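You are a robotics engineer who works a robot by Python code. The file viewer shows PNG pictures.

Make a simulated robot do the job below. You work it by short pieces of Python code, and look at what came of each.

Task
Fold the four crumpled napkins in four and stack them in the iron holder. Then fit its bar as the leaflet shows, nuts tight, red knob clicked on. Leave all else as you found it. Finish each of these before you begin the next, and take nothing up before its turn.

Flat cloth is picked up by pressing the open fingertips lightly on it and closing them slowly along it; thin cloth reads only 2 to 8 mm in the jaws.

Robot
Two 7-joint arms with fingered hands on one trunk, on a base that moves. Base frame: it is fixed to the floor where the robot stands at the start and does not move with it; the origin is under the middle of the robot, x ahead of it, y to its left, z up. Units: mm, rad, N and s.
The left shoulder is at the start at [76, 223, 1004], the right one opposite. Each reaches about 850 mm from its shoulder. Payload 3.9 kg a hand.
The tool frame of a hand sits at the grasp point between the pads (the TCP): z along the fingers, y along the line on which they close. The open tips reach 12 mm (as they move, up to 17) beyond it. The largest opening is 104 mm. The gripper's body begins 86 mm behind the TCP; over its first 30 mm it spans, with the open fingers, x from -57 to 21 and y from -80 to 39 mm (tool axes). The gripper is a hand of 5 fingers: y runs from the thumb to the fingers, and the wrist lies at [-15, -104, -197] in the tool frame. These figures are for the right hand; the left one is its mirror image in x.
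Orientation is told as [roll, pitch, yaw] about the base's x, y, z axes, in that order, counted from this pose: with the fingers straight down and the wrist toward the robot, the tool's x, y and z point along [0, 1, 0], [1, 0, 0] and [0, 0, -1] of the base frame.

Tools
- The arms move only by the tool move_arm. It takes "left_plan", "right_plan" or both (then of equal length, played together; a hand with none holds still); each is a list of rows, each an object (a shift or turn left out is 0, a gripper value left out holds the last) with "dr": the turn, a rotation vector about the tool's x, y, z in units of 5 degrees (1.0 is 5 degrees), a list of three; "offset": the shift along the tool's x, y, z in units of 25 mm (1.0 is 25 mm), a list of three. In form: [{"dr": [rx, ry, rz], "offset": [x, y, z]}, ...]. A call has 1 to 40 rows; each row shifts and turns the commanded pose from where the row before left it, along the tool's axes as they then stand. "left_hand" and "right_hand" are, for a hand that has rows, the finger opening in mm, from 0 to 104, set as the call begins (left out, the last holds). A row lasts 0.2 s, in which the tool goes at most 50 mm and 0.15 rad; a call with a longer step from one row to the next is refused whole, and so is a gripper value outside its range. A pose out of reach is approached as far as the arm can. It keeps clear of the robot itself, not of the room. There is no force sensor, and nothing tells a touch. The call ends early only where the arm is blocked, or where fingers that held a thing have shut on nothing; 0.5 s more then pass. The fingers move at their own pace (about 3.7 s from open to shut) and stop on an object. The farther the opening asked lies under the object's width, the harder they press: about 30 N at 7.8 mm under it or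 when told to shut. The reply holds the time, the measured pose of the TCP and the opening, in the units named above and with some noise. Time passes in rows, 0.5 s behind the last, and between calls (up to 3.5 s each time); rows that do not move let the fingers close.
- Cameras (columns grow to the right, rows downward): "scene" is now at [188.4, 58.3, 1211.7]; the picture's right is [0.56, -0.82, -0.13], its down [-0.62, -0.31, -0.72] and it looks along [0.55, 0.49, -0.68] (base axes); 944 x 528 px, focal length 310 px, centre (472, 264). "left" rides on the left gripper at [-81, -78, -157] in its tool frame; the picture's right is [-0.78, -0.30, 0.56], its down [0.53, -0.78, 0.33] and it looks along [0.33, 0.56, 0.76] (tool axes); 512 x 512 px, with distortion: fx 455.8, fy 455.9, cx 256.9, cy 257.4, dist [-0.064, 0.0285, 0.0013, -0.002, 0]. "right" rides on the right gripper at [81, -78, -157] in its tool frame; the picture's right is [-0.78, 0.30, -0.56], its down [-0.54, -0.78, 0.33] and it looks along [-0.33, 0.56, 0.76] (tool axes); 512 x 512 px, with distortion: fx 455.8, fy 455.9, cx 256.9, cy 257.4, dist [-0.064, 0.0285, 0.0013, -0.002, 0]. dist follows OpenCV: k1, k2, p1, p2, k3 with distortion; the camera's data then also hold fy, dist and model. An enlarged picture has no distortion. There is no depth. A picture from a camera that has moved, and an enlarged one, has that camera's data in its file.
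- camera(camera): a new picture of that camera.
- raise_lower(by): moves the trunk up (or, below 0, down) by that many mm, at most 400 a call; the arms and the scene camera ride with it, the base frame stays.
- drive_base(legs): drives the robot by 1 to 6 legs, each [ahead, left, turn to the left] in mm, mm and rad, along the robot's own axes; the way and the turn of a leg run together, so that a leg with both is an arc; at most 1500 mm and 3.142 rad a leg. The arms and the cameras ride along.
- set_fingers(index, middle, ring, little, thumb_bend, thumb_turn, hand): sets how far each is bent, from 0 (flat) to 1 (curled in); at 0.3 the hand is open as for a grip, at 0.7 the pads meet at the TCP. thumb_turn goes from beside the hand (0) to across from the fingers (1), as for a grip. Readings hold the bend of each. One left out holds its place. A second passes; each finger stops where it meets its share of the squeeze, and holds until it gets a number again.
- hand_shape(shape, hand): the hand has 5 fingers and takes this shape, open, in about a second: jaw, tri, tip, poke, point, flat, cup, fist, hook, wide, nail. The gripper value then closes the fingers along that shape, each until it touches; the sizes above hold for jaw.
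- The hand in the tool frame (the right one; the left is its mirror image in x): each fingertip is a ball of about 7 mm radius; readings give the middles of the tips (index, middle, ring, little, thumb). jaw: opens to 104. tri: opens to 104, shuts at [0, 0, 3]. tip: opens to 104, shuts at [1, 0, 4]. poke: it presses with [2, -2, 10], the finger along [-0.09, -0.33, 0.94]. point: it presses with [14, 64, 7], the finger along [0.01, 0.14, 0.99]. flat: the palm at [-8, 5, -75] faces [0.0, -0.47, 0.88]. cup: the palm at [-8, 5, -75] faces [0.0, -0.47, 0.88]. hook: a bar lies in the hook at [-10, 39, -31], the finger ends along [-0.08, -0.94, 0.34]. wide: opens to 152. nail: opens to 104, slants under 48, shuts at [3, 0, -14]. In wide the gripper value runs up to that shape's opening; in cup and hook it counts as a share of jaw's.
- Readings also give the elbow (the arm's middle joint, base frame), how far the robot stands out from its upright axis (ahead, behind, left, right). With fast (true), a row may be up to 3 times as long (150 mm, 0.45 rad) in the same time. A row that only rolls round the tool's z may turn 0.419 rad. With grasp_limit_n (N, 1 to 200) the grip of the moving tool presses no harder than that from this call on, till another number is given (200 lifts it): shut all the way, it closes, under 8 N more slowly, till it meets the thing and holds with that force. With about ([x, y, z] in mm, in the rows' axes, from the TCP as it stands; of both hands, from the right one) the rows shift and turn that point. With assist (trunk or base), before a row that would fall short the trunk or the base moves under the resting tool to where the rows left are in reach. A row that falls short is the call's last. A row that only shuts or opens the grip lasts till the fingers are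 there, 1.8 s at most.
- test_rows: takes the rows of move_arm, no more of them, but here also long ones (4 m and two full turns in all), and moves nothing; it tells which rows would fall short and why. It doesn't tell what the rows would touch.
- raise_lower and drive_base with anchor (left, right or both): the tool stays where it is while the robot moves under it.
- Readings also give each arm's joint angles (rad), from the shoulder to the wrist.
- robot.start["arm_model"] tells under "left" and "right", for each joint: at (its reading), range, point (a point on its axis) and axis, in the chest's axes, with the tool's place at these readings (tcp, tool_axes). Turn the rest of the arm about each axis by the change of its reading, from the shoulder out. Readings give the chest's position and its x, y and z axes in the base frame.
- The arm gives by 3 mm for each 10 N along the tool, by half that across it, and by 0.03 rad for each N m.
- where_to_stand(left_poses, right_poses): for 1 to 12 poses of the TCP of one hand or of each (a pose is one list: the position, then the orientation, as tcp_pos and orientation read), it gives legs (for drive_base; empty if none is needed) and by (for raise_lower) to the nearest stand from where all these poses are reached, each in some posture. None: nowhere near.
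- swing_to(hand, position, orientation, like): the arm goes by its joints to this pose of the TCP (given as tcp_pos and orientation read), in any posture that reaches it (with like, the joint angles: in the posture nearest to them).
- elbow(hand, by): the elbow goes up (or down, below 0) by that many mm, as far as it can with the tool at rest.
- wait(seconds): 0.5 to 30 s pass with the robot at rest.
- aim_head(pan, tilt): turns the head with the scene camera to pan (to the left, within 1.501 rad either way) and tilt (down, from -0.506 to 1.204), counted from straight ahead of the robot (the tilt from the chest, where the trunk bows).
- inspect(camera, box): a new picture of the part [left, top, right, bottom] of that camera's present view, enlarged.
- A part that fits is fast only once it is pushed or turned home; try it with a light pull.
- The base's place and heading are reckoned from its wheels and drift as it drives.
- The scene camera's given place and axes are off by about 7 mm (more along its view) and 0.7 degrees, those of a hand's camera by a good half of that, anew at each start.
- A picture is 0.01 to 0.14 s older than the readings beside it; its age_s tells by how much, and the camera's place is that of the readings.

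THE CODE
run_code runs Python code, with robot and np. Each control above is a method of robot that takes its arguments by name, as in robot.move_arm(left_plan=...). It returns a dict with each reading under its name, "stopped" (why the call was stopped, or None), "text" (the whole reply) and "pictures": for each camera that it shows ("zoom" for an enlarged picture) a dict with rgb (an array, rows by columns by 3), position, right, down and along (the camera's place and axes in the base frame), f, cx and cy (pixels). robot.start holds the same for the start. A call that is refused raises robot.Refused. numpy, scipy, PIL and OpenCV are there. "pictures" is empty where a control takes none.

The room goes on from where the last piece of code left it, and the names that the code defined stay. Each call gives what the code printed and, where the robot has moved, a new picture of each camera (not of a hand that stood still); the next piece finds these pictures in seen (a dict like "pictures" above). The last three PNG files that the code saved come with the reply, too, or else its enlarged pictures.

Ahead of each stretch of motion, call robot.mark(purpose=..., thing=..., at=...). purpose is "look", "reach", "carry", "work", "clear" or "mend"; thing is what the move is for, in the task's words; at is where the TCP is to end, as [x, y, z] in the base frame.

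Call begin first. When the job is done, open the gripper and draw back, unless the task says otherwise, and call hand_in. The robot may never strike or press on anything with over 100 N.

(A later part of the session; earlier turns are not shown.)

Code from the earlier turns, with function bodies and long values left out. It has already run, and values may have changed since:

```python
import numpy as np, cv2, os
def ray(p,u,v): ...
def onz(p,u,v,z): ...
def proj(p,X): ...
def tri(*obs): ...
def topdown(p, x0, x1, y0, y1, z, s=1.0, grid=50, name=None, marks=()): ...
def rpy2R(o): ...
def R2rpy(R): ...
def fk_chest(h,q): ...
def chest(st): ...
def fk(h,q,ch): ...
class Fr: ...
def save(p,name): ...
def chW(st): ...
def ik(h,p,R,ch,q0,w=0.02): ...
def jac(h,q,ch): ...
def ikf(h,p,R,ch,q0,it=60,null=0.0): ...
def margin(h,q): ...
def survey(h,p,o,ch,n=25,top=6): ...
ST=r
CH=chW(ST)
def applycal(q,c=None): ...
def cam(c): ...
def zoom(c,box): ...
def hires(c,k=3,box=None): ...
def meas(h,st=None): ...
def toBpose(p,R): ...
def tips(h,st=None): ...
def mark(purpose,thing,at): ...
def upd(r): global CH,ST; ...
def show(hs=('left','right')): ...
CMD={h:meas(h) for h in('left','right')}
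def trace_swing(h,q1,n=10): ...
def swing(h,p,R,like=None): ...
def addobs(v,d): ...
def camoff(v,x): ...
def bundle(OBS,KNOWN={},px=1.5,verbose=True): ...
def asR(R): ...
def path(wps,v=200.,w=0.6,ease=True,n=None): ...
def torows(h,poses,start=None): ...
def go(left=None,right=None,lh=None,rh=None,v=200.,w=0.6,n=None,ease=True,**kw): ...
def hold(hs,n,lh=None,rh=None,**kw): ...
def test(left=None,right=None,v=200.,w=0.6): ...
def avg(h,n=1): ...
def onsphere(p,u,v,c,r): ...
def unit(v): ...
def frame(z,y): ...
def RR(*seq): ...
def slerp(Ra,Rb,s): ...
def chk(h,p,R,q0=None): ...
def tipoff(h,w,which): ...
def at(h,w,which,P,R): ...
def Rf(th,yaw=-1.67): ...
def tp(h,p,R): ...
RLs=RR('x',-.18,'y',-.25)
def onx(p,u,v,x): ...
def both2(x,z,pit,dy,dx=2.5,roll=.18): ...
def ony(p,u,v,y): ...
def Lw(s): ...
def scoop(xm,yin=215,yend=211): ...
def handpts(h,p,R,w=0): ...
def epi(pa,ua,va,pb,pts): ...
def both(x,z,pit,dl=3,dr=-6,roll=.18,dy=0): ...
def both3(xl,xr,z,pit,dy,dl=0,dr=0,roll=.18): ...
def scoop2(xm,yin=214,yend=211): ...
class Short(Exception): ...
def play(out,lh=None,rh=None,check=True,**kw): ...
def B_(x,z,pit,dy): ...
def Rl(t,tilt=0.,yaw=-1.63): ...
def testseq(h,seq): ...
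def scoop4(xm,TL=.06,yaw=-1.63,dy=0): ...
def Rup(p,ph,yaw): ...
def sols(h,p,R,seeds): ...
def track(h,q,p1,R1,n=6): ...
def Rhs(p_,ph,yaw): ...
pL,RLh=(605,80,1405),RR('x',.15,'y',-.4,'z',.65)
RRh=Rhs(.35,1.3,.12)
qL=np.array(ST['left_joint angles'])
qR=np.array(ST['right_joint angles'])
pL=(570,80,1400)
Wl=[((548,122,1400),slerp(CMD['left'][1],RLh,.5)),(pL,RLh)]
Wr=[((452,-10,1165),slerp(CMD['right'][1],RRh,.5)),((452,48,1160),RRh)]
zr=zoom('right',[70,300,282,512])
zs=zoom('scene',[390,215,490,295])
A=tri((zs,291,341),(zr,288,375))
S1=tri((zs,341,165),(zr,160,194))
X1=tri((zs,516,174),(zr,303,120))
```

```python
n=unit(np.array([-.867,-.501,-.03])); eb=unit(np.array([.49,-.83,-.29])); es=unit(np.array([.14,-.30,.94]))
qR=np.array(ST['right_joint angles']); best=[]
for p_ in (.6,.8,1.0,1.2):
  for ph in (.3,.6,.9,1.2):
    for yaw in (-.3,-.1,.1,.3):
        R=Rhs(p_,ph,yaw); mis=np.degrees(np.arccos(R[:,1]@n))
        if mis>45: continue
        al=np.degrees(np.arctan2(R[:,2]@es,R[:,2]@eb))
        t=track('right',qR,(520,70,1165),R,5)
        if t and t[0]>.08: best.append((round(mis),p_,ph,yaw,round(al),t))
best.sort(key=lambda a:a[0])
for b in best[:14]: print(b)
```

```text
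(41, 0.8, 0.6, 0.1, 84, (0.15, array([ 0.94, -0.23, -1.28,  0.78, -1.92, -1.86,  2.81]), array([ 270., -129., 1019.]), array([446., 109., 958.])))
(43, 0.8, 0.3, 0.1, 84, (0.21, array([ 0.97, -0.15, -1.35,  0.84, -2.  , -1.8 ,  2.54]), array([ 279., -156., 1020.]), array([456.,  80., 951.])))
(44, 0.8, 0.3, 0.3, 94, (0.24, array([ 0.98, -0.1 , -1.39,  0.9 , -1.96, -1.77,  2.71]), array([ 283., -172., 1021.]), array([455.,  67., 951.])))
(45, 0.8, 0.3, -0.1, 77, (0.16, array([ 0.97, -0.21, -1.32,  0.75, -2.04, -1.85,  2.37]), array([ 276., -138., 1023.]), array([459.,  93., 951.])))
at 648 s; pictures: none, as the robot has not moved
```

```python
Ru=Rhs(.8,.45,.1); A0=A[0]
print(Ru.round(2))
def fp(s,b,u): return A0+s*eb-b*n+u*es
W=[at('right',25,'t',fp(26,-22,-20),Ru),at('right',25,'t',fp(26,11,-15),Ru)]
W2=[at('right',25,'t',fp(20,10,2),Ru),at('right',25,'t',fp(15,9,13),Ru)]
print([w[0].round() for w in W+W2]); print(handpts('right',*W[1],25))
test(right=W+W2)
go(right=W,v=[110,50],w=.55)
show(['right']); print(tips('right')[[0,1,4]].round(1),fp(26,11,-15))
zr=zoom('right',[110,250,360,500]); save(zr,'r.png')
zs=zoom('scene',[390,225,490,305]); save(zs,'z.png')
```

```text
[[-0.4  -0.6   0.69]
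 [ 0.86 -0.5   0.07]
 [ 0.3   0.63  0.72]]
[array([ 490.,   54., 1143.]), array([ 519.,   69., 1149.]), array([ 518.,   68., 1166.]), array([ 516.,   68., 1178.])]
{'backI': array([ 428.,   61., 1118.]), 'backI2': array([ 407.,   59., 1096.]), 'backL': array([ 459.,   -6., 1094.]), 'pipI': array([ 453.,   57., 1151.]), 'pipM': array([ 467.,   28., 1141.]), 'dipI': array([ 481.,   64., 1165.]), 'ring': array([ 471.,   14., 1124.]), 'little': array([ 479.,   -0., 1111.]), 'thumb': array([ 509.,   91., 1073.]), 'thenar': array([ 486.,  109., 1038.]), 'cam': array([ 425.,  167., 1012.]), 'wrist': array([451.,  94., 938.])}
11 rows: every row is in reach
right fingertips at the last pose, as now bent (base frame): [[540.0, 865.0, 1199.0], [550.0, 851.0, 1193.0], [532.0, 843.0, 1128.0], [535.0, 834.0, 1120.0], [565.0, 883.0, 1169.0]]
right p [ 519.1   69.6 1150.4] rpy [ 2.735 -0.679 -2.441] err [-0.3  0.9  1.7] [0.004 0.004 0.004] w 24.8 q [ 0.99 -0.19 -1.44  0.78 -1.84 -1.91  2.68] elb [ 279. -141. 1027.]
[[ 505.3   67.2 1168.8]
 [ 513.1   52.9 1163.6]
 [ 534.    80.4 1139.6]] [ 533.947   79.097 1138.172]
at 651 s; pictures: scene, right, r.png, z.png
```

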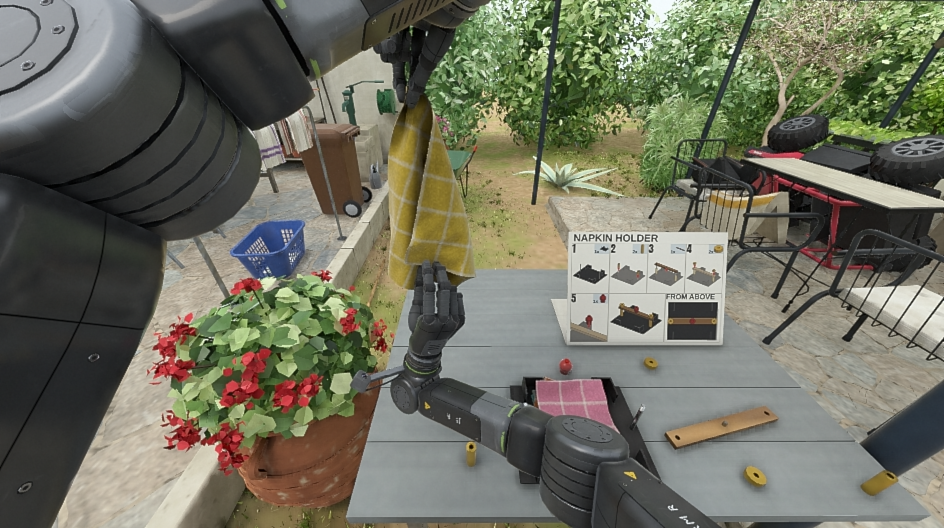

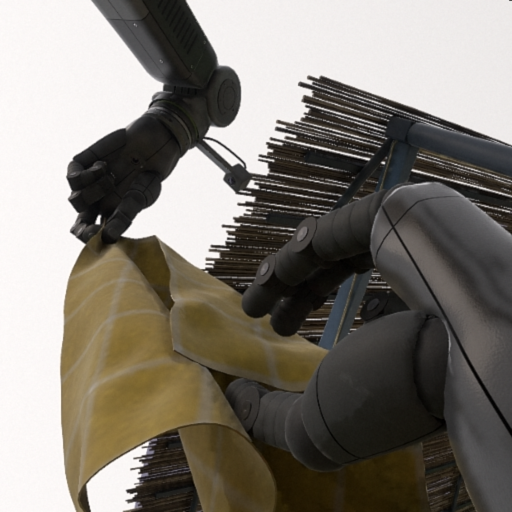

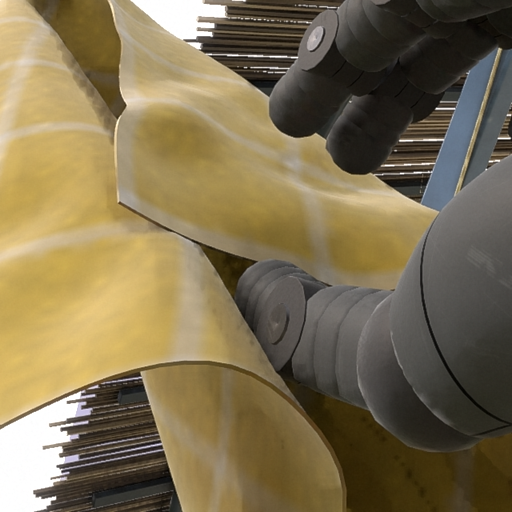

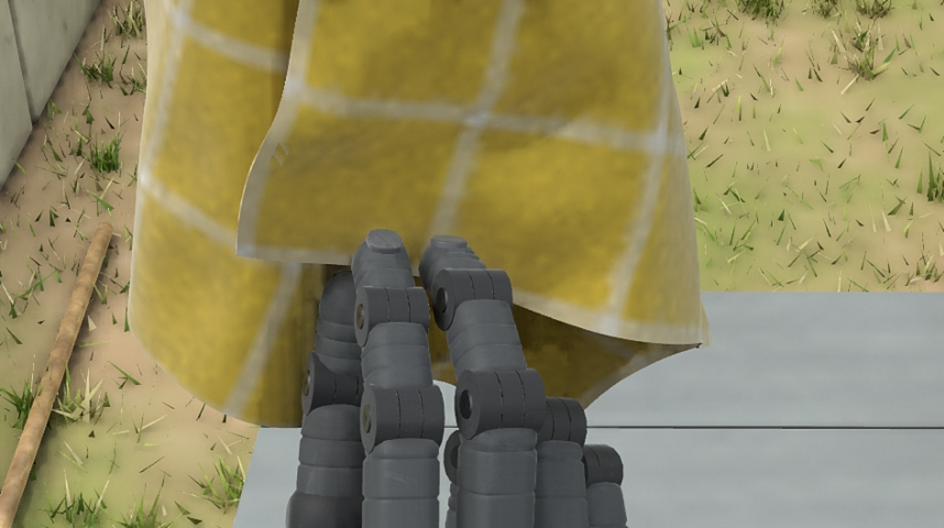

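```python
A=tri((zs,237,256),(zr,118,204)); print('A',A)
S1=tri((zs,283,95),(zr,120,108)); print('edge stripe',S1)
X1=tri((zs,476,120),(zr,283,150)); print('cross',X1)
hem=[(118,204),(160,226),(200,243),(240,256),(270,264),(330,283)]
for u,v in [(300,262),(345,265),(420,276)]: print(epi(zs,u,v,zr,hem))
print('body',epi(zs,322,270,zr,[(190,238),(215,270),(240,310)]))
```

```text
A (array([ 524.069,  106.433, 1159.782]), [0.8, 0.8])
edge stripe (array([ 527.29 ,   91.575, 1203.518]), [1.2, 1.2])
cross (array([ 534.333,   47.431, 1193.854]), [1.9, 1.9])
(array([ 529.771,   91.632, 1154.145]), 0.1, (194, 240))
(array([ 532.758,   80.937, 1151.367]), 0.1, (243, 257))
(array([ 536.609,   62.803, 1145.708]), 0.2, (324, 281))
body (array([ 534.679,   87.279, 1148.509]), 0.0, (219, 276))
at 651 s; pictures: none, as the robot has not moved
```

```python
W=[at('right',32,'t',(547,72,1135),Ru),at('right',32,'t',(547,74,1148),Ru),at('right',32,'t',(544,79,1162),Ru)]
go(right=W,v=40,rh=32)
show(['right']); print(tips('right')[[0,1,4]].round(1))
zr=zoom('right',[110,250,360,500]); save(zr,'r.png')
zs=zoom('scene',[390,215,490,295]); save(zs,'z.png')
```

```text
right p [ 527.4   67.9 1176. ] rpy [ 2.733 -0.681 -2.441] err [0.1 1.  1.3] [0.003 0.007 0.002] w 29.5 q [ 1.02 -0.17 -1.42  0.83 -1.83 -1.87  2.65] elb [ 288. -148. 1037.]
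[[ 513.5   64.3 1195.8]
 [ 519.9   49.9 1190.8]
 [ 543.6   80.5 1163. ]]
at 654 s; pictures: scene, right, r.png, z.png
```

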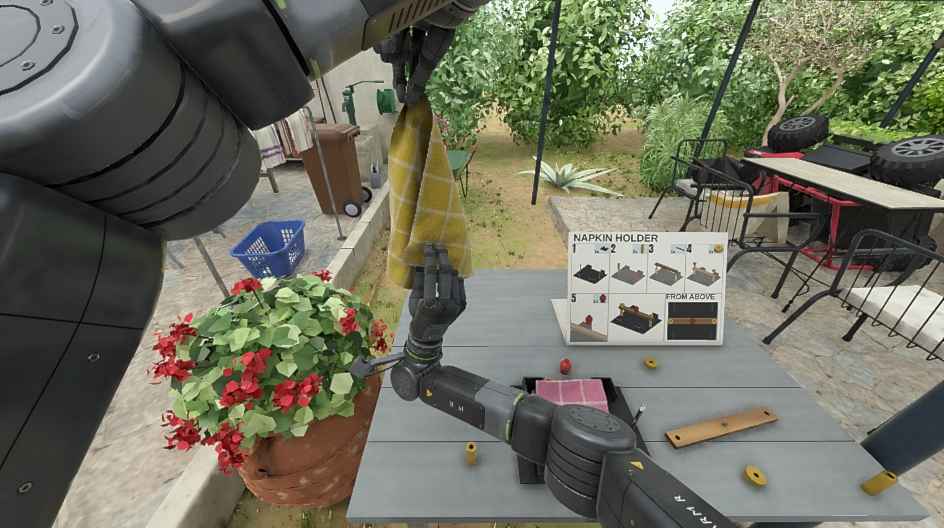

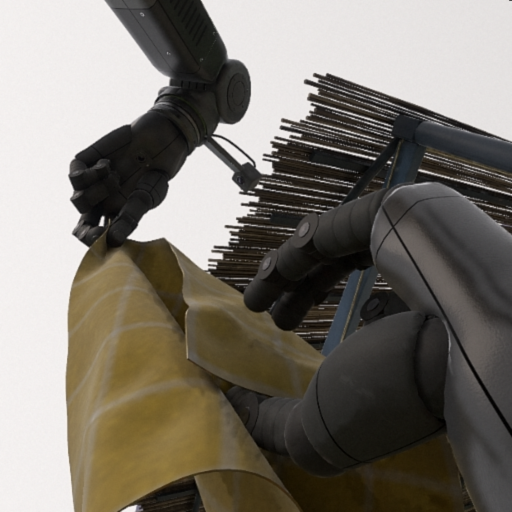

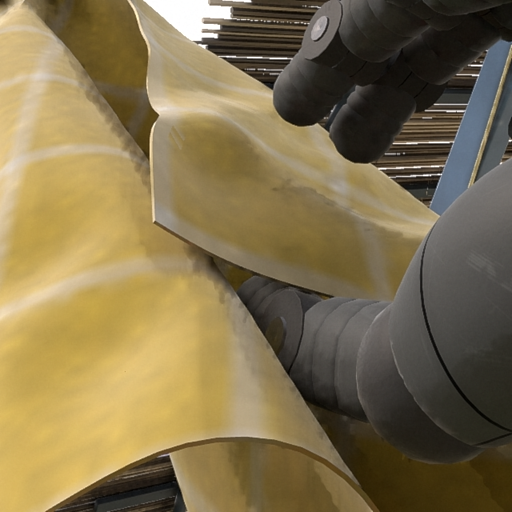

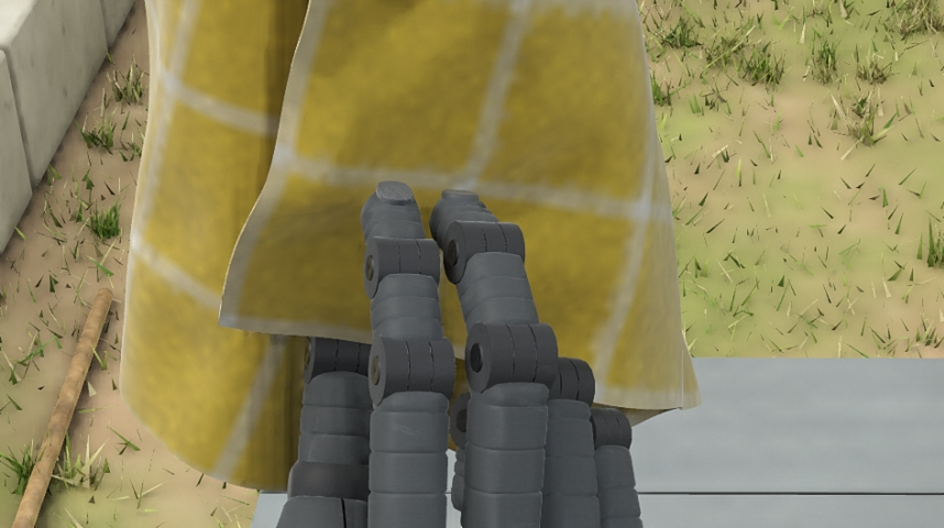

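```python
print('A',tri((zs,219,324),(zr,153,223)))
W=[at('right',30,'t',(531,82,1165),Ru),at('right',30,'t',(519,94,1171),Ru)]
go(right=W,v=40)
show(['right']); print(tips('right')[[0,1,4]].round(1))
zr=zoom('right',[110,250,360,500]); save(zr,'r.png')
zs=zoom('scene',[385,215,485,295]); save(zs,'z.png')
```

```text
A (array([ 519.587,  108.985, 1161.877]), [0.0, 0.0])
right p [ 502.7   83.5 1184.7] rpy [ 2.733 -0.681 -2.441] err [-0.2  1.2  1.6] [0.003 0.007 0.002] w 29.5 q [ 1.02 -0.16 -1.44  0.95 -1.86 -1.86  2.54] elb [ 286. -151. 1033.]
[[ 488.8   79.9 1204.5]
 [ 495.2   65.5 1199.5]
 [ 519.    96.2 1171.7]]
at 656 s; pictures: scene, right, r.png, z.png
```

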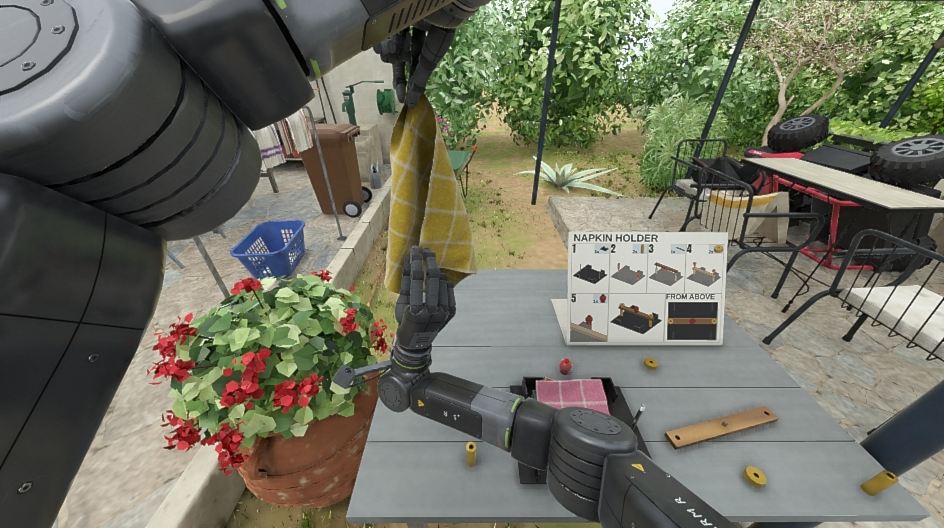

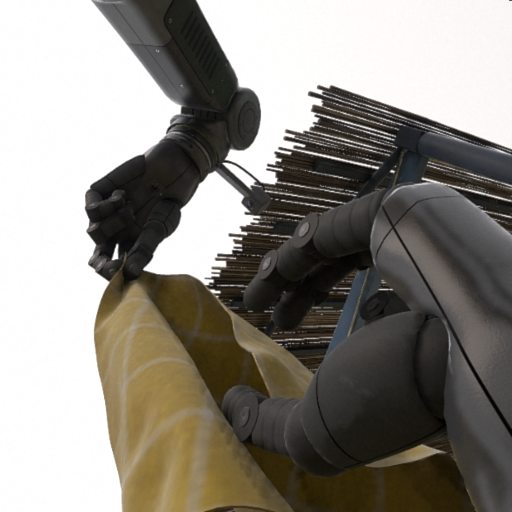

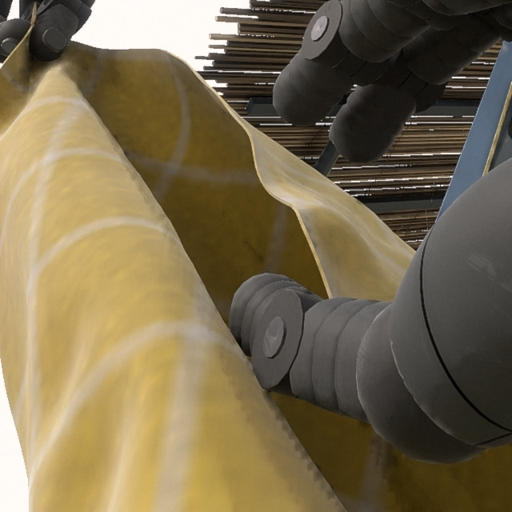

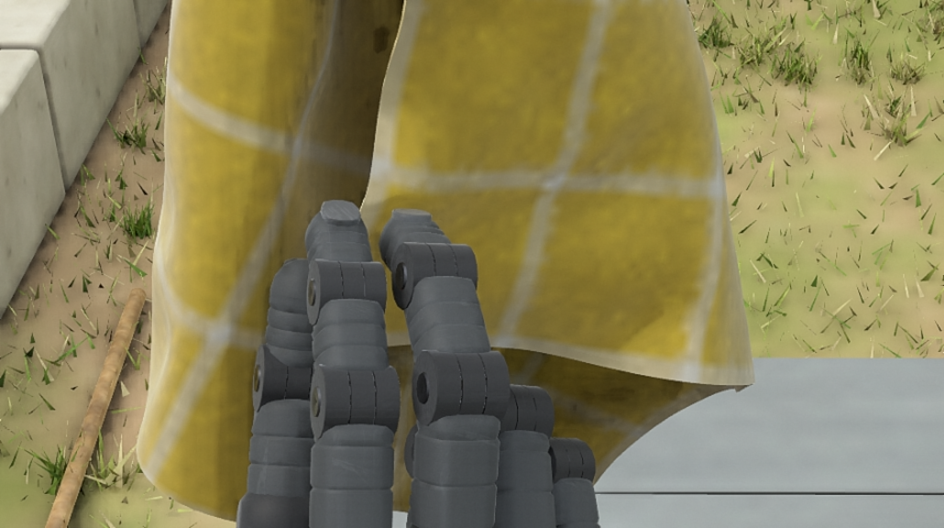

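```python
S1=tri((zs,370,178),(zr,297,208)); print('edge stripe',S1)
print('edge pts',epi(zs,357,215,zr,[(297,208),(312,250),(330,297),(350,350)]))
X1=onsphere(zs,555,182,S1[0],48.5); print('cross',X1, tri((zs,555,182),(zr,362,230)))
X1=X1[1]; E=onsphere(zs,506,346,X1,48.5); print('stripe end',E)
for u,v in [(312,250),(330,297)]:
    print((u,v),[ (onsphere(zr,u,v,S1[0],d)[0].round(), np.round(proj(zs,onsphere(zr,u,v,S1[0],d)[0]))) for d in (15,25,35,45)])
zr2=zoom('right',[200,330,400,512]); save(zr2,'r.png')
```

```text
edge stripe (array([ 517.122,   74.636, 1203.126]), [1.8, 1.8])
edge pts (array([ 512.418,   78.394, 1196.453]), 0.8, (297, 208))
cross [array([ 498.22 ,   31.315, 1213.998]), array([ 542.047,   35.272, 1189.657])] (array([ 527.308,   40.425, 1203.269]), [8.2, 8.2])
stripe end [array([ 498.849,   44.486, 1169.625]), array([ 538.258,   49.337, 1143.396])]
(312, 250) [(array([ 518.,   76., 1188.]), array([376., 235.])), (array([ 511.,   83., 1180.]), array([348., 279.])), (array([ 505.,   88., 1173.]), array([323., 317.])), (array([ 500.,   94., 1166.]), array([299., 354.]))]
(330, 297) [(array([ 530.,   69., 1186.]), array([414., 218.])), (array([ 523.,   75., 1179.]), array([387., 257.])), (array([ 515.,   83., 1169.]), array([351., 310.])), (array([ 508.,   90., 1162.]), array([323., 352.]))]
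at 656 s; pictures: r.png
```

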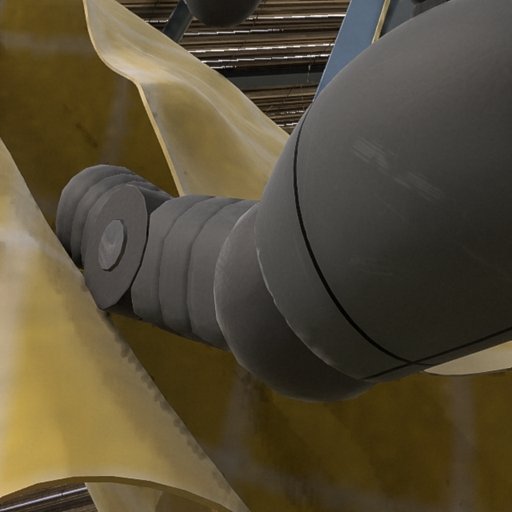

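```python
W=[at('right',30,'t',(526,94,1170),Ru),at('right',30,'t',(532,78,1168),Ru)]
go(right=W,v=40)
show(['right']); print(tips('right')[[0,1,4]].round(1))
zr=zoom('right',[110,250,360,500]); save(zr,'r.png')
zs=zoom('scene',[385,215,485,295]); save(zs,'z.png')
```

```text
right p [ 515.8   67.4 1181.6] rpy [ 2.733 -0.679 -2.439] err [-0.1  1.   1.5] [0.005 0.005 0.004] w 29.5 q [ 1.02 -0.13 -1.43  0.93 -1.85 -1.85  2.59] elb [ 289. -159. 1033.]
[[ 501.9   63.7 1201.4]
 [ 508.3   49.4 1196.4]
 [ 532.    80.1 1168.6]]
at 658 s; pictures: scene, right, r.png, z.png
```

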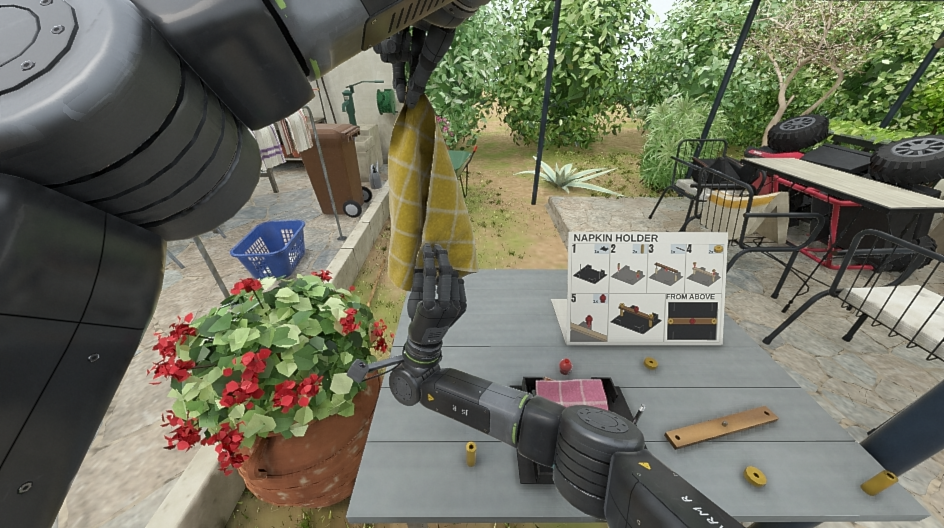

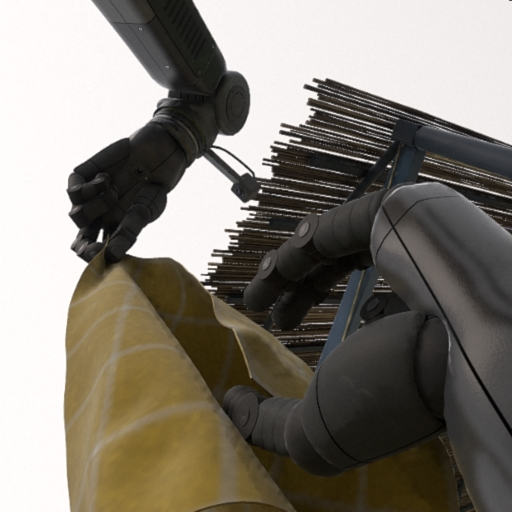

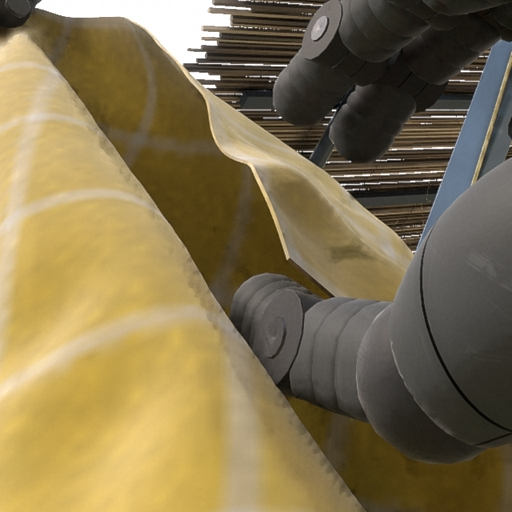

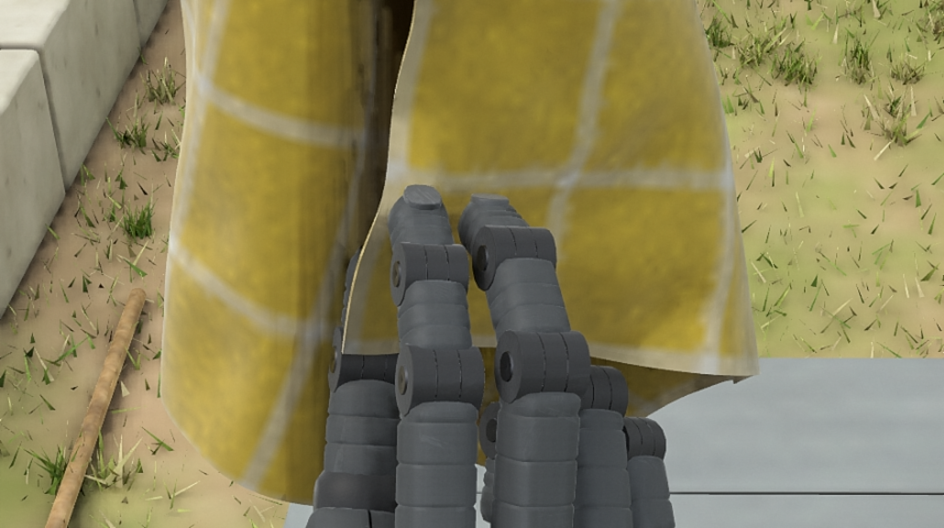

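```python
A=tri((zs,342,353),(zr,288,258)); S1=tri((zs,387,176),(zr,250,163)); print(A,S1)
H=epi(zs,395,352,zr,[(288,258),(335,297),(380,330)]); print(H)
es=unit(S1[0]-A[0]); eb=unit(H[0]-A[0]); n=unit(np.cross(es,eb)); n=n*np.sign(-n[0]); print(es.round(2),eb.round(2),n.round(2))
t=tips('right')
for k in (0,1,4):
    d=t[k]-A[0]; print(k,(d@eb).round(1),(d@es).round(1),(d@n).round(1))
```

```text
(array([ 510.788,   85.555, 1159.16 ]), [0.3, 0.3]) (array([ 519.398,   71.578, 1202.969]), [1.1, 1.1])
(array([ 518.085,   74.344, 1154.893]), 0.1, (340, 300))
[ 0.18 -0.3   0.94] [ 0.52 -0.8  -0.3 ] [-0.84 -0.54 -0.01]
0 -0.0 44.4 19.0
1 16.3 45.2 21.4
4 12.6 14.4 -14.9
at 658 s; pictures: none, as the robot has not moved
```

```python
T0=np.array([532,78,1168.]); T1=T0+4.5*eb-1.5*es+5*n
rows=[]
for i in range(1,7):
    w=max(0,29.5-5.6*(i+.3)); s=min(1,i/3.)
    rows.append(at('right',w,'t',T0+(T1-T0)*s,Ru))
play({'right':rows},rh=0,grasp_limit_n=12)
if ST['right_width']>6: hold(['right'],1)
show(['right']); print(tips('right')[[0,1,4]].round(1))
zr=zoom('right',[110,250,360,500]); save(zr,'r.png')
zs=zoom('scene',[385,215,485,295]); save(zs,'z.png')
```

```text
right p [ 522.4   68.9 1169.2] rpy [ 2.733 -0.679 -2.439] err [-0.4  1.   1.4] [0.005 0.005 0.004] w 0.0 q [ 1.01 -0.17 -1.43  0.84 -1.84 -1.88  2.65] elb [ 285. -148. 1032.]
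[[ 521.    76.2 1175.2]
 [ 527.9   61.2 1173.4]
 [ 530.4   72.6 1166.8]]
at 661 s; pictures: scene, right, r.png, z.png
```

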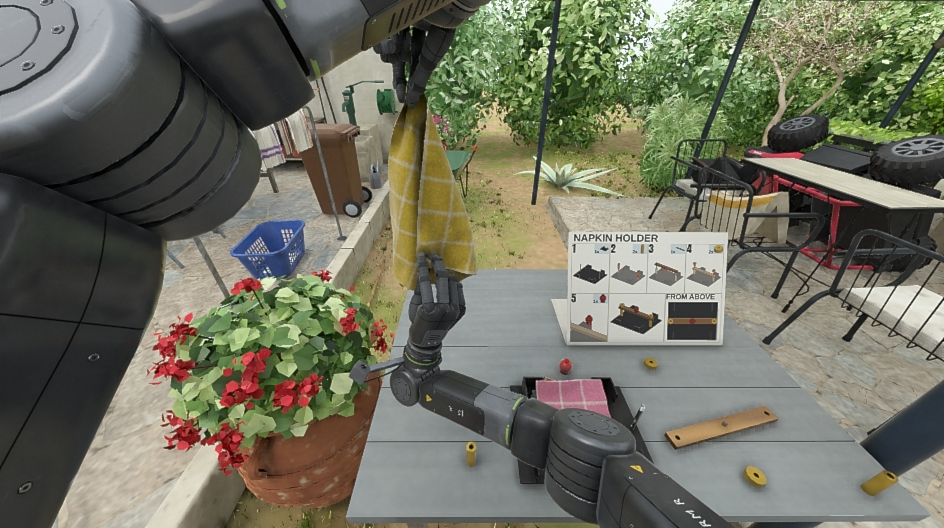

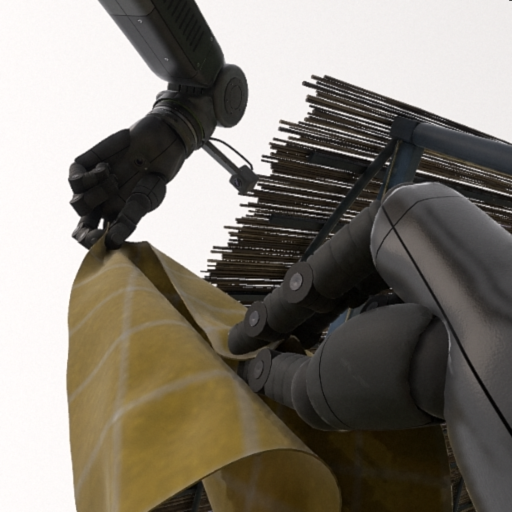

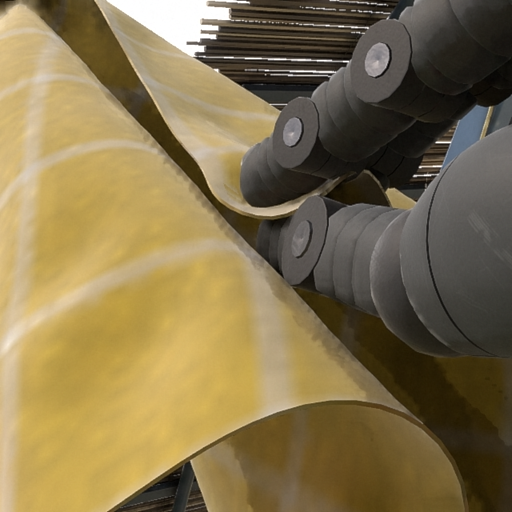

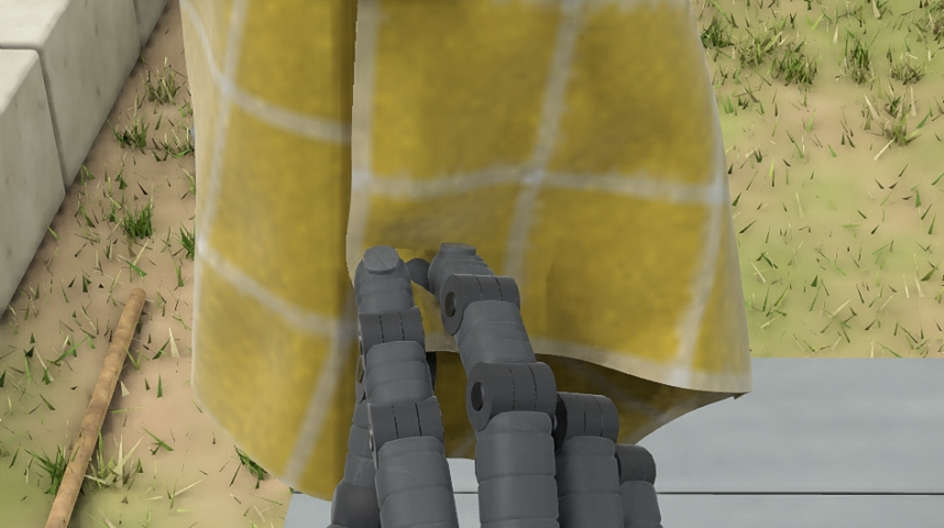

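```python
RRs2=RR('x',.55,'y',-.3)
Wr=[((505,15,1180),Rhs(.4,.35,.35)),((495,-30,1215),Rhs(-.1,.1,.65)),((495,-48,1262),RR('x',.85,'y',-.6,'z',.1)),((495,-52,1298),RRs2)]
Wl=[((555,105,1392),slerp(RLh,RLs,.25)),((530,140,1368),slerp(RLh,RLs,.55)),((508,175,1332),slerp(RLh,RLs,.85)),((495,196,1298),RLs)]
out=path({'left':Wl,'right':Wr},130,.6)
print(len(out['left']),[round(float(np.linalg.norm(a[0]-b[0]))) for a,b in zip(out['left'],out['right'])])
q=np.array(ST['right_joint angles'])
for p,R in out['right'][1::2]:
    q=chk('right',p,R,q)
print(robot.test_rows(**{h+'_plan':torows(h,out[h][:40]) for h in out})['text'][:400])
```

```text
22 [237, 236, 236, 236, 235, 235, 234, 233, 232, 231, 231, 231, 231, 231, 232, 232, 233, 235, 237, 241, 245, 248]
right [ 515.   45. 1171.] [ 0.89  0.03 -1.31  1.22 -1.91 -1.61  2.53] e 0.0 0.000 m 0.39 elb [ 271. -214.  998.] wr [416.  51. 971.]
right [ 506.   20. 1178.] [ 0.83  0.23 -1.26  1.61 -1.77 -1.35  2.4 ] e 0.0 0.000 m 0.60 elb [ 254. -281.  985.] wr [ 373.   -2. 1000.]
right [ 501.   -1. 1188.] [ 0.78  0.41 -1.17  1.87 -1.6  -1.07  2.28] e 0.0 0.000 m 0.64 elb [ 234. -339.  988.] wr [ 349.  -62. 1036.]
right [ 497.  -19. 1203.] [ 0.69  0.52 -0.93  2.07 -1.33 -0.69  2.07] e 0.0 0.000 m 0.45 elb [ 206. -374.  982.] wr [ 336. -119. 1083.]
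right [ 495.  -31. 1216.] [ 0.71  0.61 -0.78  2.17 -0.72 -0.49  1.62] e 0.0 0.000 m 0.34 elb [ 204. -400. 1000.] wr [ 332. -161. 1135.]
right [ 495.  -37. 1228.] [ 0.86  0.7  -0.8   2.22 -0.21 -0.59  1.47] e 0.0 0.000 m 0.29 elb [ 219. -424. 1041.] wr [ 328. -178. 1181.]
right [ 495.  -42. 1240.] [ 1.02  0.77 -0.81  2.22  0.23 -0.66  1.4 ] e 0.0 0.000 m 0.30 elb [ 230. -442. 1084.] wr [ 332. -195. 1226.]
right [ 495.  -46. 1252.] [ 1.19  0.82 -0.84  2.15  0.65 -0.71  1.33] e 0.0 0.000 m 0.36 elb [ 237. -454. 1125.] wr [ 345. -210. 1270.]
right [ 495.  -49. 1266.] [ 1.36  0.82 -0.89  2.07  0.97 -0.84  1.27] e 0.0 0.000 m 0.44 elb [ 248. -453. 1163.] wr [ 355. -215. 1317.]
right [ 495.  -51. 1284.] [ 1.61  0.76 -0.99  2.    1.09 -1.12  1.34] e 0.0 0.000 m 0.51 elb [ 266. -437. 1220.] wr [ 347. -191. 1377.]
right [ 495.  -52. 1298.] [ 1.84  0.7  -1.15  1.9   1.21 -1.26  1.38] e 0.0 0.000 m 0.61 elb [ 268. -422. 1276.] wr [ 348. -168. 1420.]
every row is in reach
left fingertips at the last pose, as now bent (base frame): [[515.0, 982.0, 1295.0], [511.0, 998.0, 1294.0], [483.0, 1023.0, 1355.0], [480.0, 1035.0, 1358.0], [505.0, 988.0, 1293.0]]
right fingertips at the last pose, as now bent (base frame): [[552.0, 755.0, 1301.0], [558.0, 743.0, 1291.0], [548.0, 689.0, 1340.0], [549.0, 677.0, 1336.0], [548.0, 748.0, 1294.0]]
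at 664 s; pictures: scene
```

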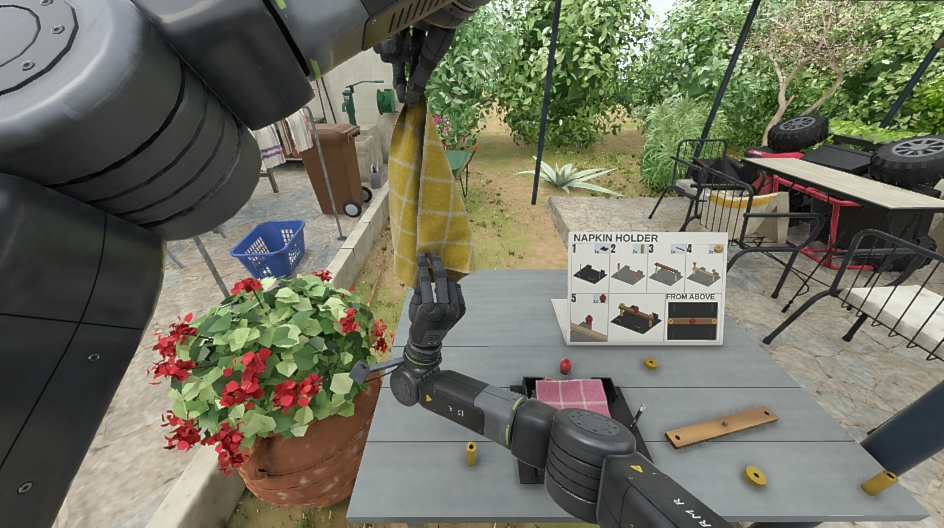

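```python
mark('work','yellow napkin',(510,-52,1298))
Wr[-1]=((510,-52,1298),RRs2); Wl[-1]=((510,196,1298),RLs); Wr[-2]=((500,-48,1262),Wr[-2][1]); Wl[-2]=((514,175,1332),Wl[-2][1])
go(left=Wl,right=Wr,v=130,w=.6)
show()
zs=zoom('scene',[290,130,560,400]); save(zs,'z.png')
```

```text
left p [ 510.2  197.3 1298. ] rpy [-0.18  -0.251  0.003] err [ 0.2  1.3 -0. ] [ 0.    -0.001  0.003] w 0.0 q [ 2.    0.88 -1.28  1.78  1.34 -1.44  0.97] elb [ 219.  463. 1301.]
right p [ 510.5  -50.8 1299.3] rpy [ 0.553 -0.297  0.006] err [0.5 1.2 1.3] [0.003 0.003 0.007] w 0.0 q [ 2.52  0.67 -2.06  1.84  1.55 -0.66  1.46] elb [ 182. -412. 1415.]
at 669 s; pictures: scene, right, left, z.png
```

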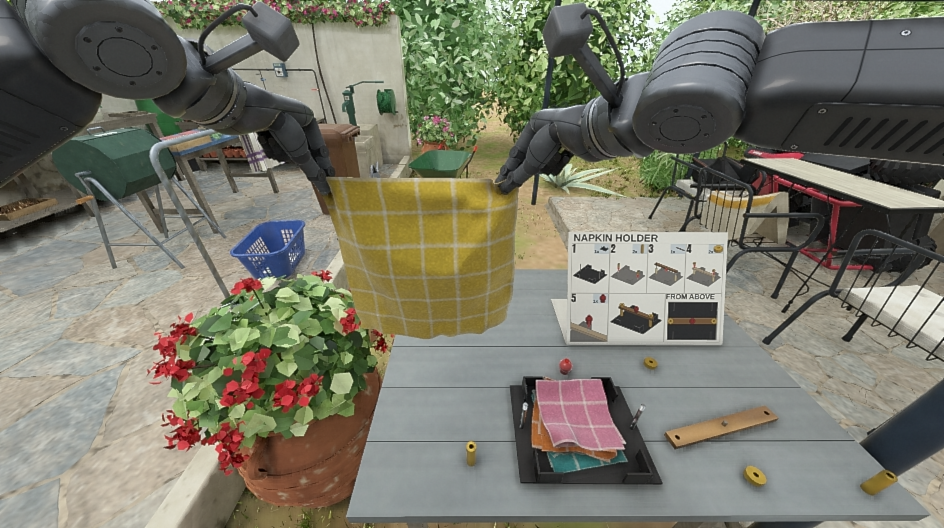

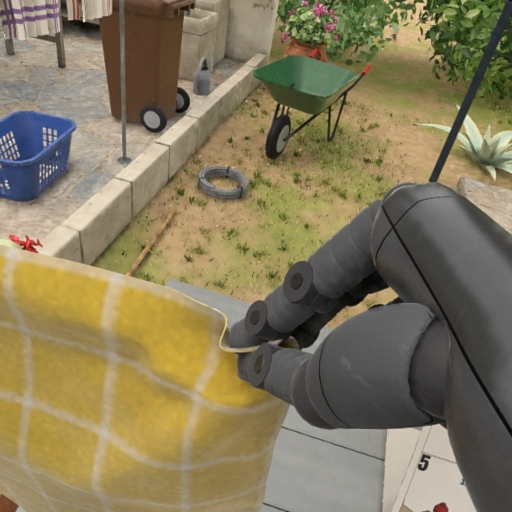

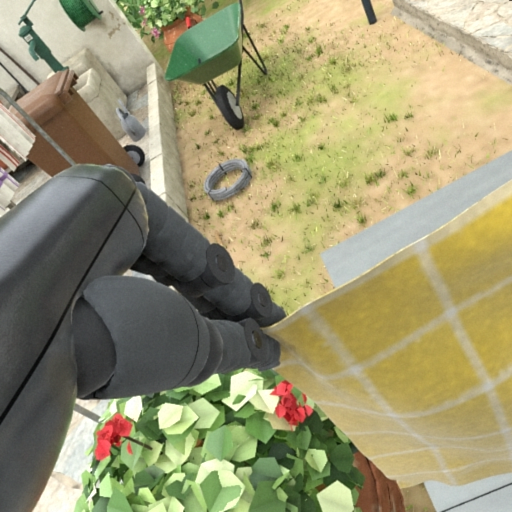

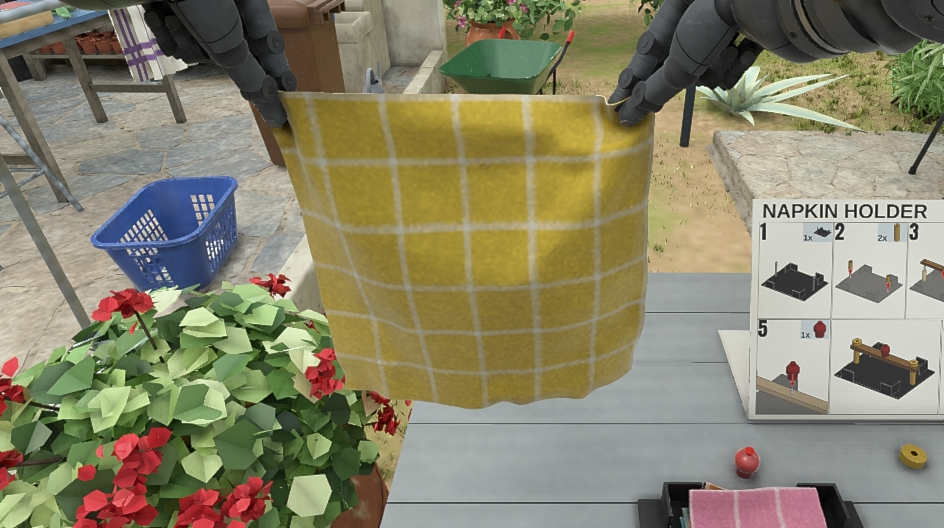

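```python
mark('work','yellow napkin',(510,-52,1148))
r=upd(robot.raise_lower(by=-150)); print(r['text'][:120], r.get('stopped'))
for h in ('left','right'): CMD[h]=(CMD[h][0]-[0,0,150],CMD[h][1])
show(); print(CH)
zs=zoom('scene',[260,90,560,340]); save(zs,'z.png')
```

```text
time_s: 671.4
left_tcp_pos: [521.8, 992.7, 1149.6]
left_orientation: [-0.18, -0.248, 0.178]
left_width: 0.0
left_shape:  None
left p [ 508.4  196.3 1149.6] rpy [-0.18  -0.248 -0.004] err [-1.6  0.3  1.6] [ 0.     0.002 -0.004] w 0.0 q [ 1.82  0.75 -0.69  1.9   1.18 -1.84  0.93] elb [ 307.  437. 1081.]
right p [ 508.9  -50.8 1151.1] rpy [ 0.553 -0.3    0.003] err [-1.1  1.2  3.1] [0.003 0.    0.004] w 0.0 q [ 2.02  0.72 -1.1   1.97  1.25 -1.32  1.42] elb [ 306. -425. 1124.]
(array([  21.853,    1.062, 1051.8  ]), array([[ 0.985,  0.001,  0.175],
       [-0.001,  1.   ,  0.   ],
       [-0.175, -0.   ,  0.985]]))
at 672 s; pictures: scene, right, left, z.png
```

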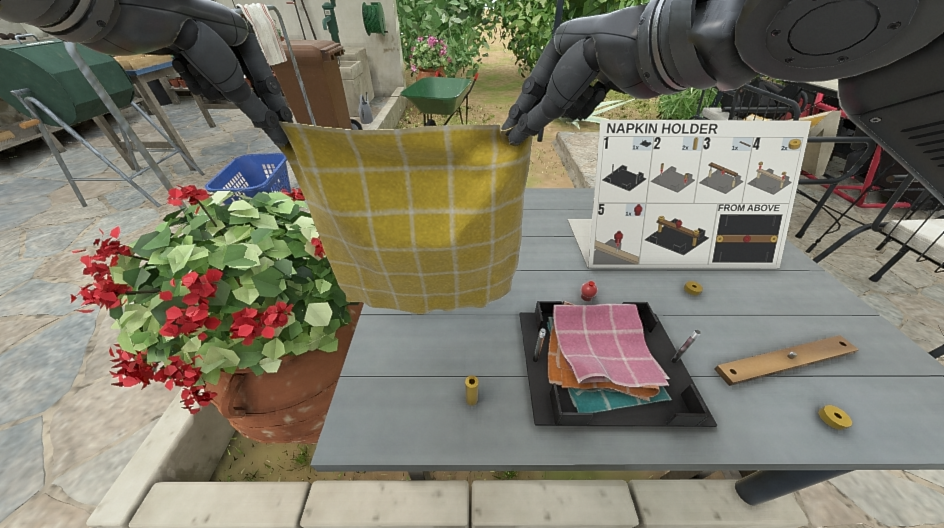

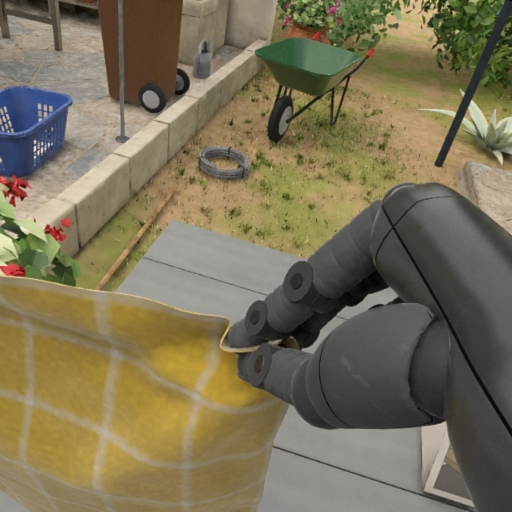

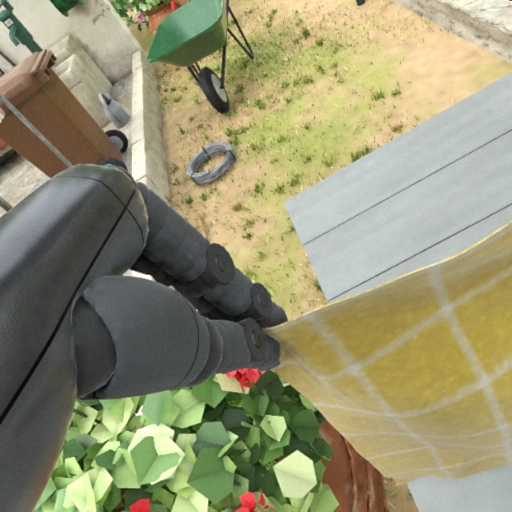

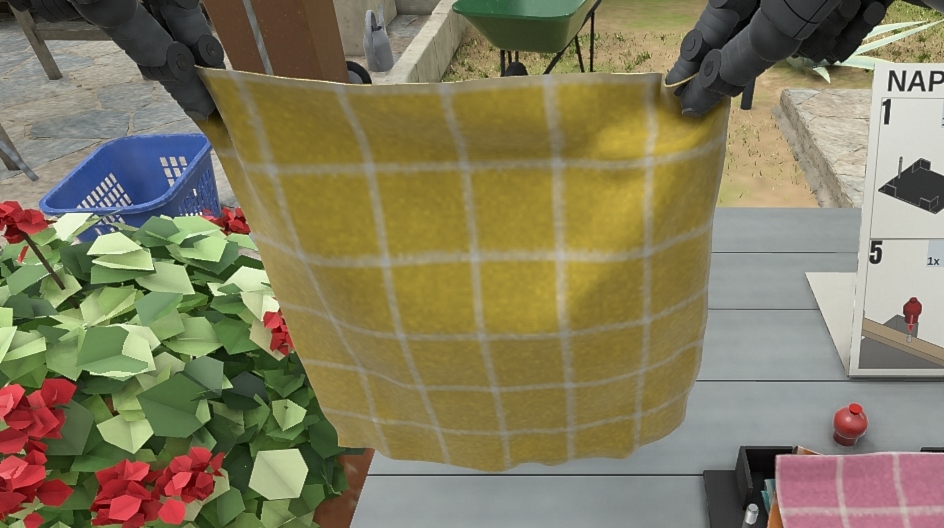

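```python
lf=cam('left'); rt=cam('right')
print('L top1',tri((zs,236,74),(lf,312,313)),'L top2',tri((zs,341,85),(lf,432,267)))
print('L x11',tri((zs,270,170),(lf,354,371)),'L x12',tri((zs,371,167),(lf,483,378)))
print('R top1',tri((zs,653,74),(rt,222,319)),'R top2',tri((zs,549,76),(rt,106,292)))
print('R x11',tri((zs,650,161),(rt,197,398)),'R x12',tri((zs,556,163),(rt,110,366)), 'R x13',tri((zs,464,166),(rt,30,330)))
print('R x21',tri((zs,648,250),(rt,190,466)),'R x22',tri((zs,559,256),(rt,105,433)))
print(tips('left')[[0,1,4]].round(1),tips('right')[[0,1,4]].round(1))
zr=zoom('right',[170,280,330,440]); save(zr,'r.png')
zz=zoom('scene',[470,100,550,170]); save(zz,'z.png')
```

```text
L top1 (array([ 500.429,  169.303, 1156.989]), [0.8, 0.8]) L top2 (array([ 498.818,  121.367, 1152.181]), [0.5, 0.5])
L x11 (array([ 498.934,  169.05 , 1109.308]), [0.2, 0.2]) L x12 (array([ 473.501,  116.067, 1118.358]), [9.4, 9.4])
R top1 (array([ 518.38 ,  -29.937, 1151.879]), [1.1, 1.1]) R top2 (array([ 511.921,   21.763, 1152.494]), [1.0, 1.0])
R x11 (array([ 500.974,  -28.777, 1114.624]), [0.2, 0.2]) R x12 (array([ 505.103,   18.935, 1110.448]), [1.8, 1.8]) R x13 (array([ 512.949,   69.688, 1104.713]), [1.6, 1.6])
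R x21 (array([ 493.425,  -30.806, 1065.685]), [1.1, 1.1]) R x22 (array([ 497.413,   19.777, 1058.844]), [0.8, 0.8])
[[ 512.2  187.7 1147.7]
 [ 513.1  203.7 1145.2]
 [ 504.5  195.4 1145.1]] [[ 509.3  -41.4 1152.6]
 [ 512.3  -55.8 1143.9]
 [ 504.8  -49.3 1147.4]]
at 673 s; pictures: r.png, z.png
```

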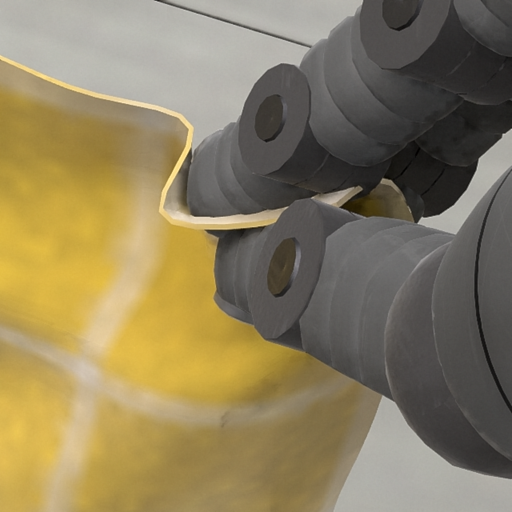

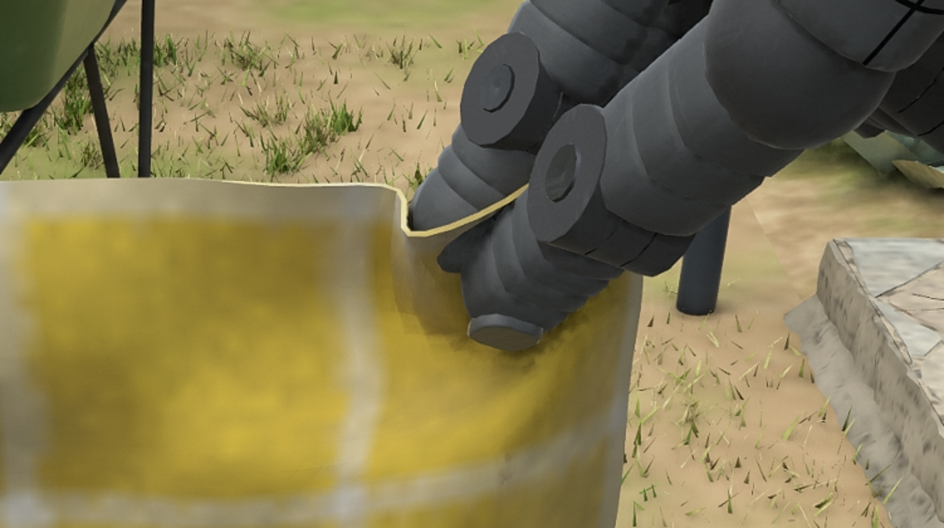

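```python
print('BL',tri((zs,340,447),(lf,384,480)))
for u,v in [(388,455),(447,465),(505,471),(572,461),(636,453),(685,420)]: print(onz(zs,u,v,866).round())
yl,yr=199,-51
def b4(x,z,pit,dy,rr=.5,dr=-4,dx=0): return ((x,yl+dy,z),RR('x',-.18,'y',pit)),((x+dx,yr+dy,z+dr),RR('x',rr,'y',pit))
S=[b4(514,1096,-.25,34,.55),b4(532,1070,-.25,30,.55),b4(584,1060,-.3,12,.55)]
mark('work','yellow napkin',(736,205,938))
go(left=[s[0] for s in S],right=[s[1] for s in S],v=80)
zs=zoom('scene',[290,130,570,360]); save(zs,'z.png')
```

```text
BL (array([539.284, 216.251, 844.412]), [1.8, 1.8])
[514. 163. 866.]
[504. 115. 866.]
[498.  70. 866.]
[509.  19. 866.]
[517. -32. 866.]
[554. -74. 866.]
at 675 s; pictures: scene, right, left, z.png
```

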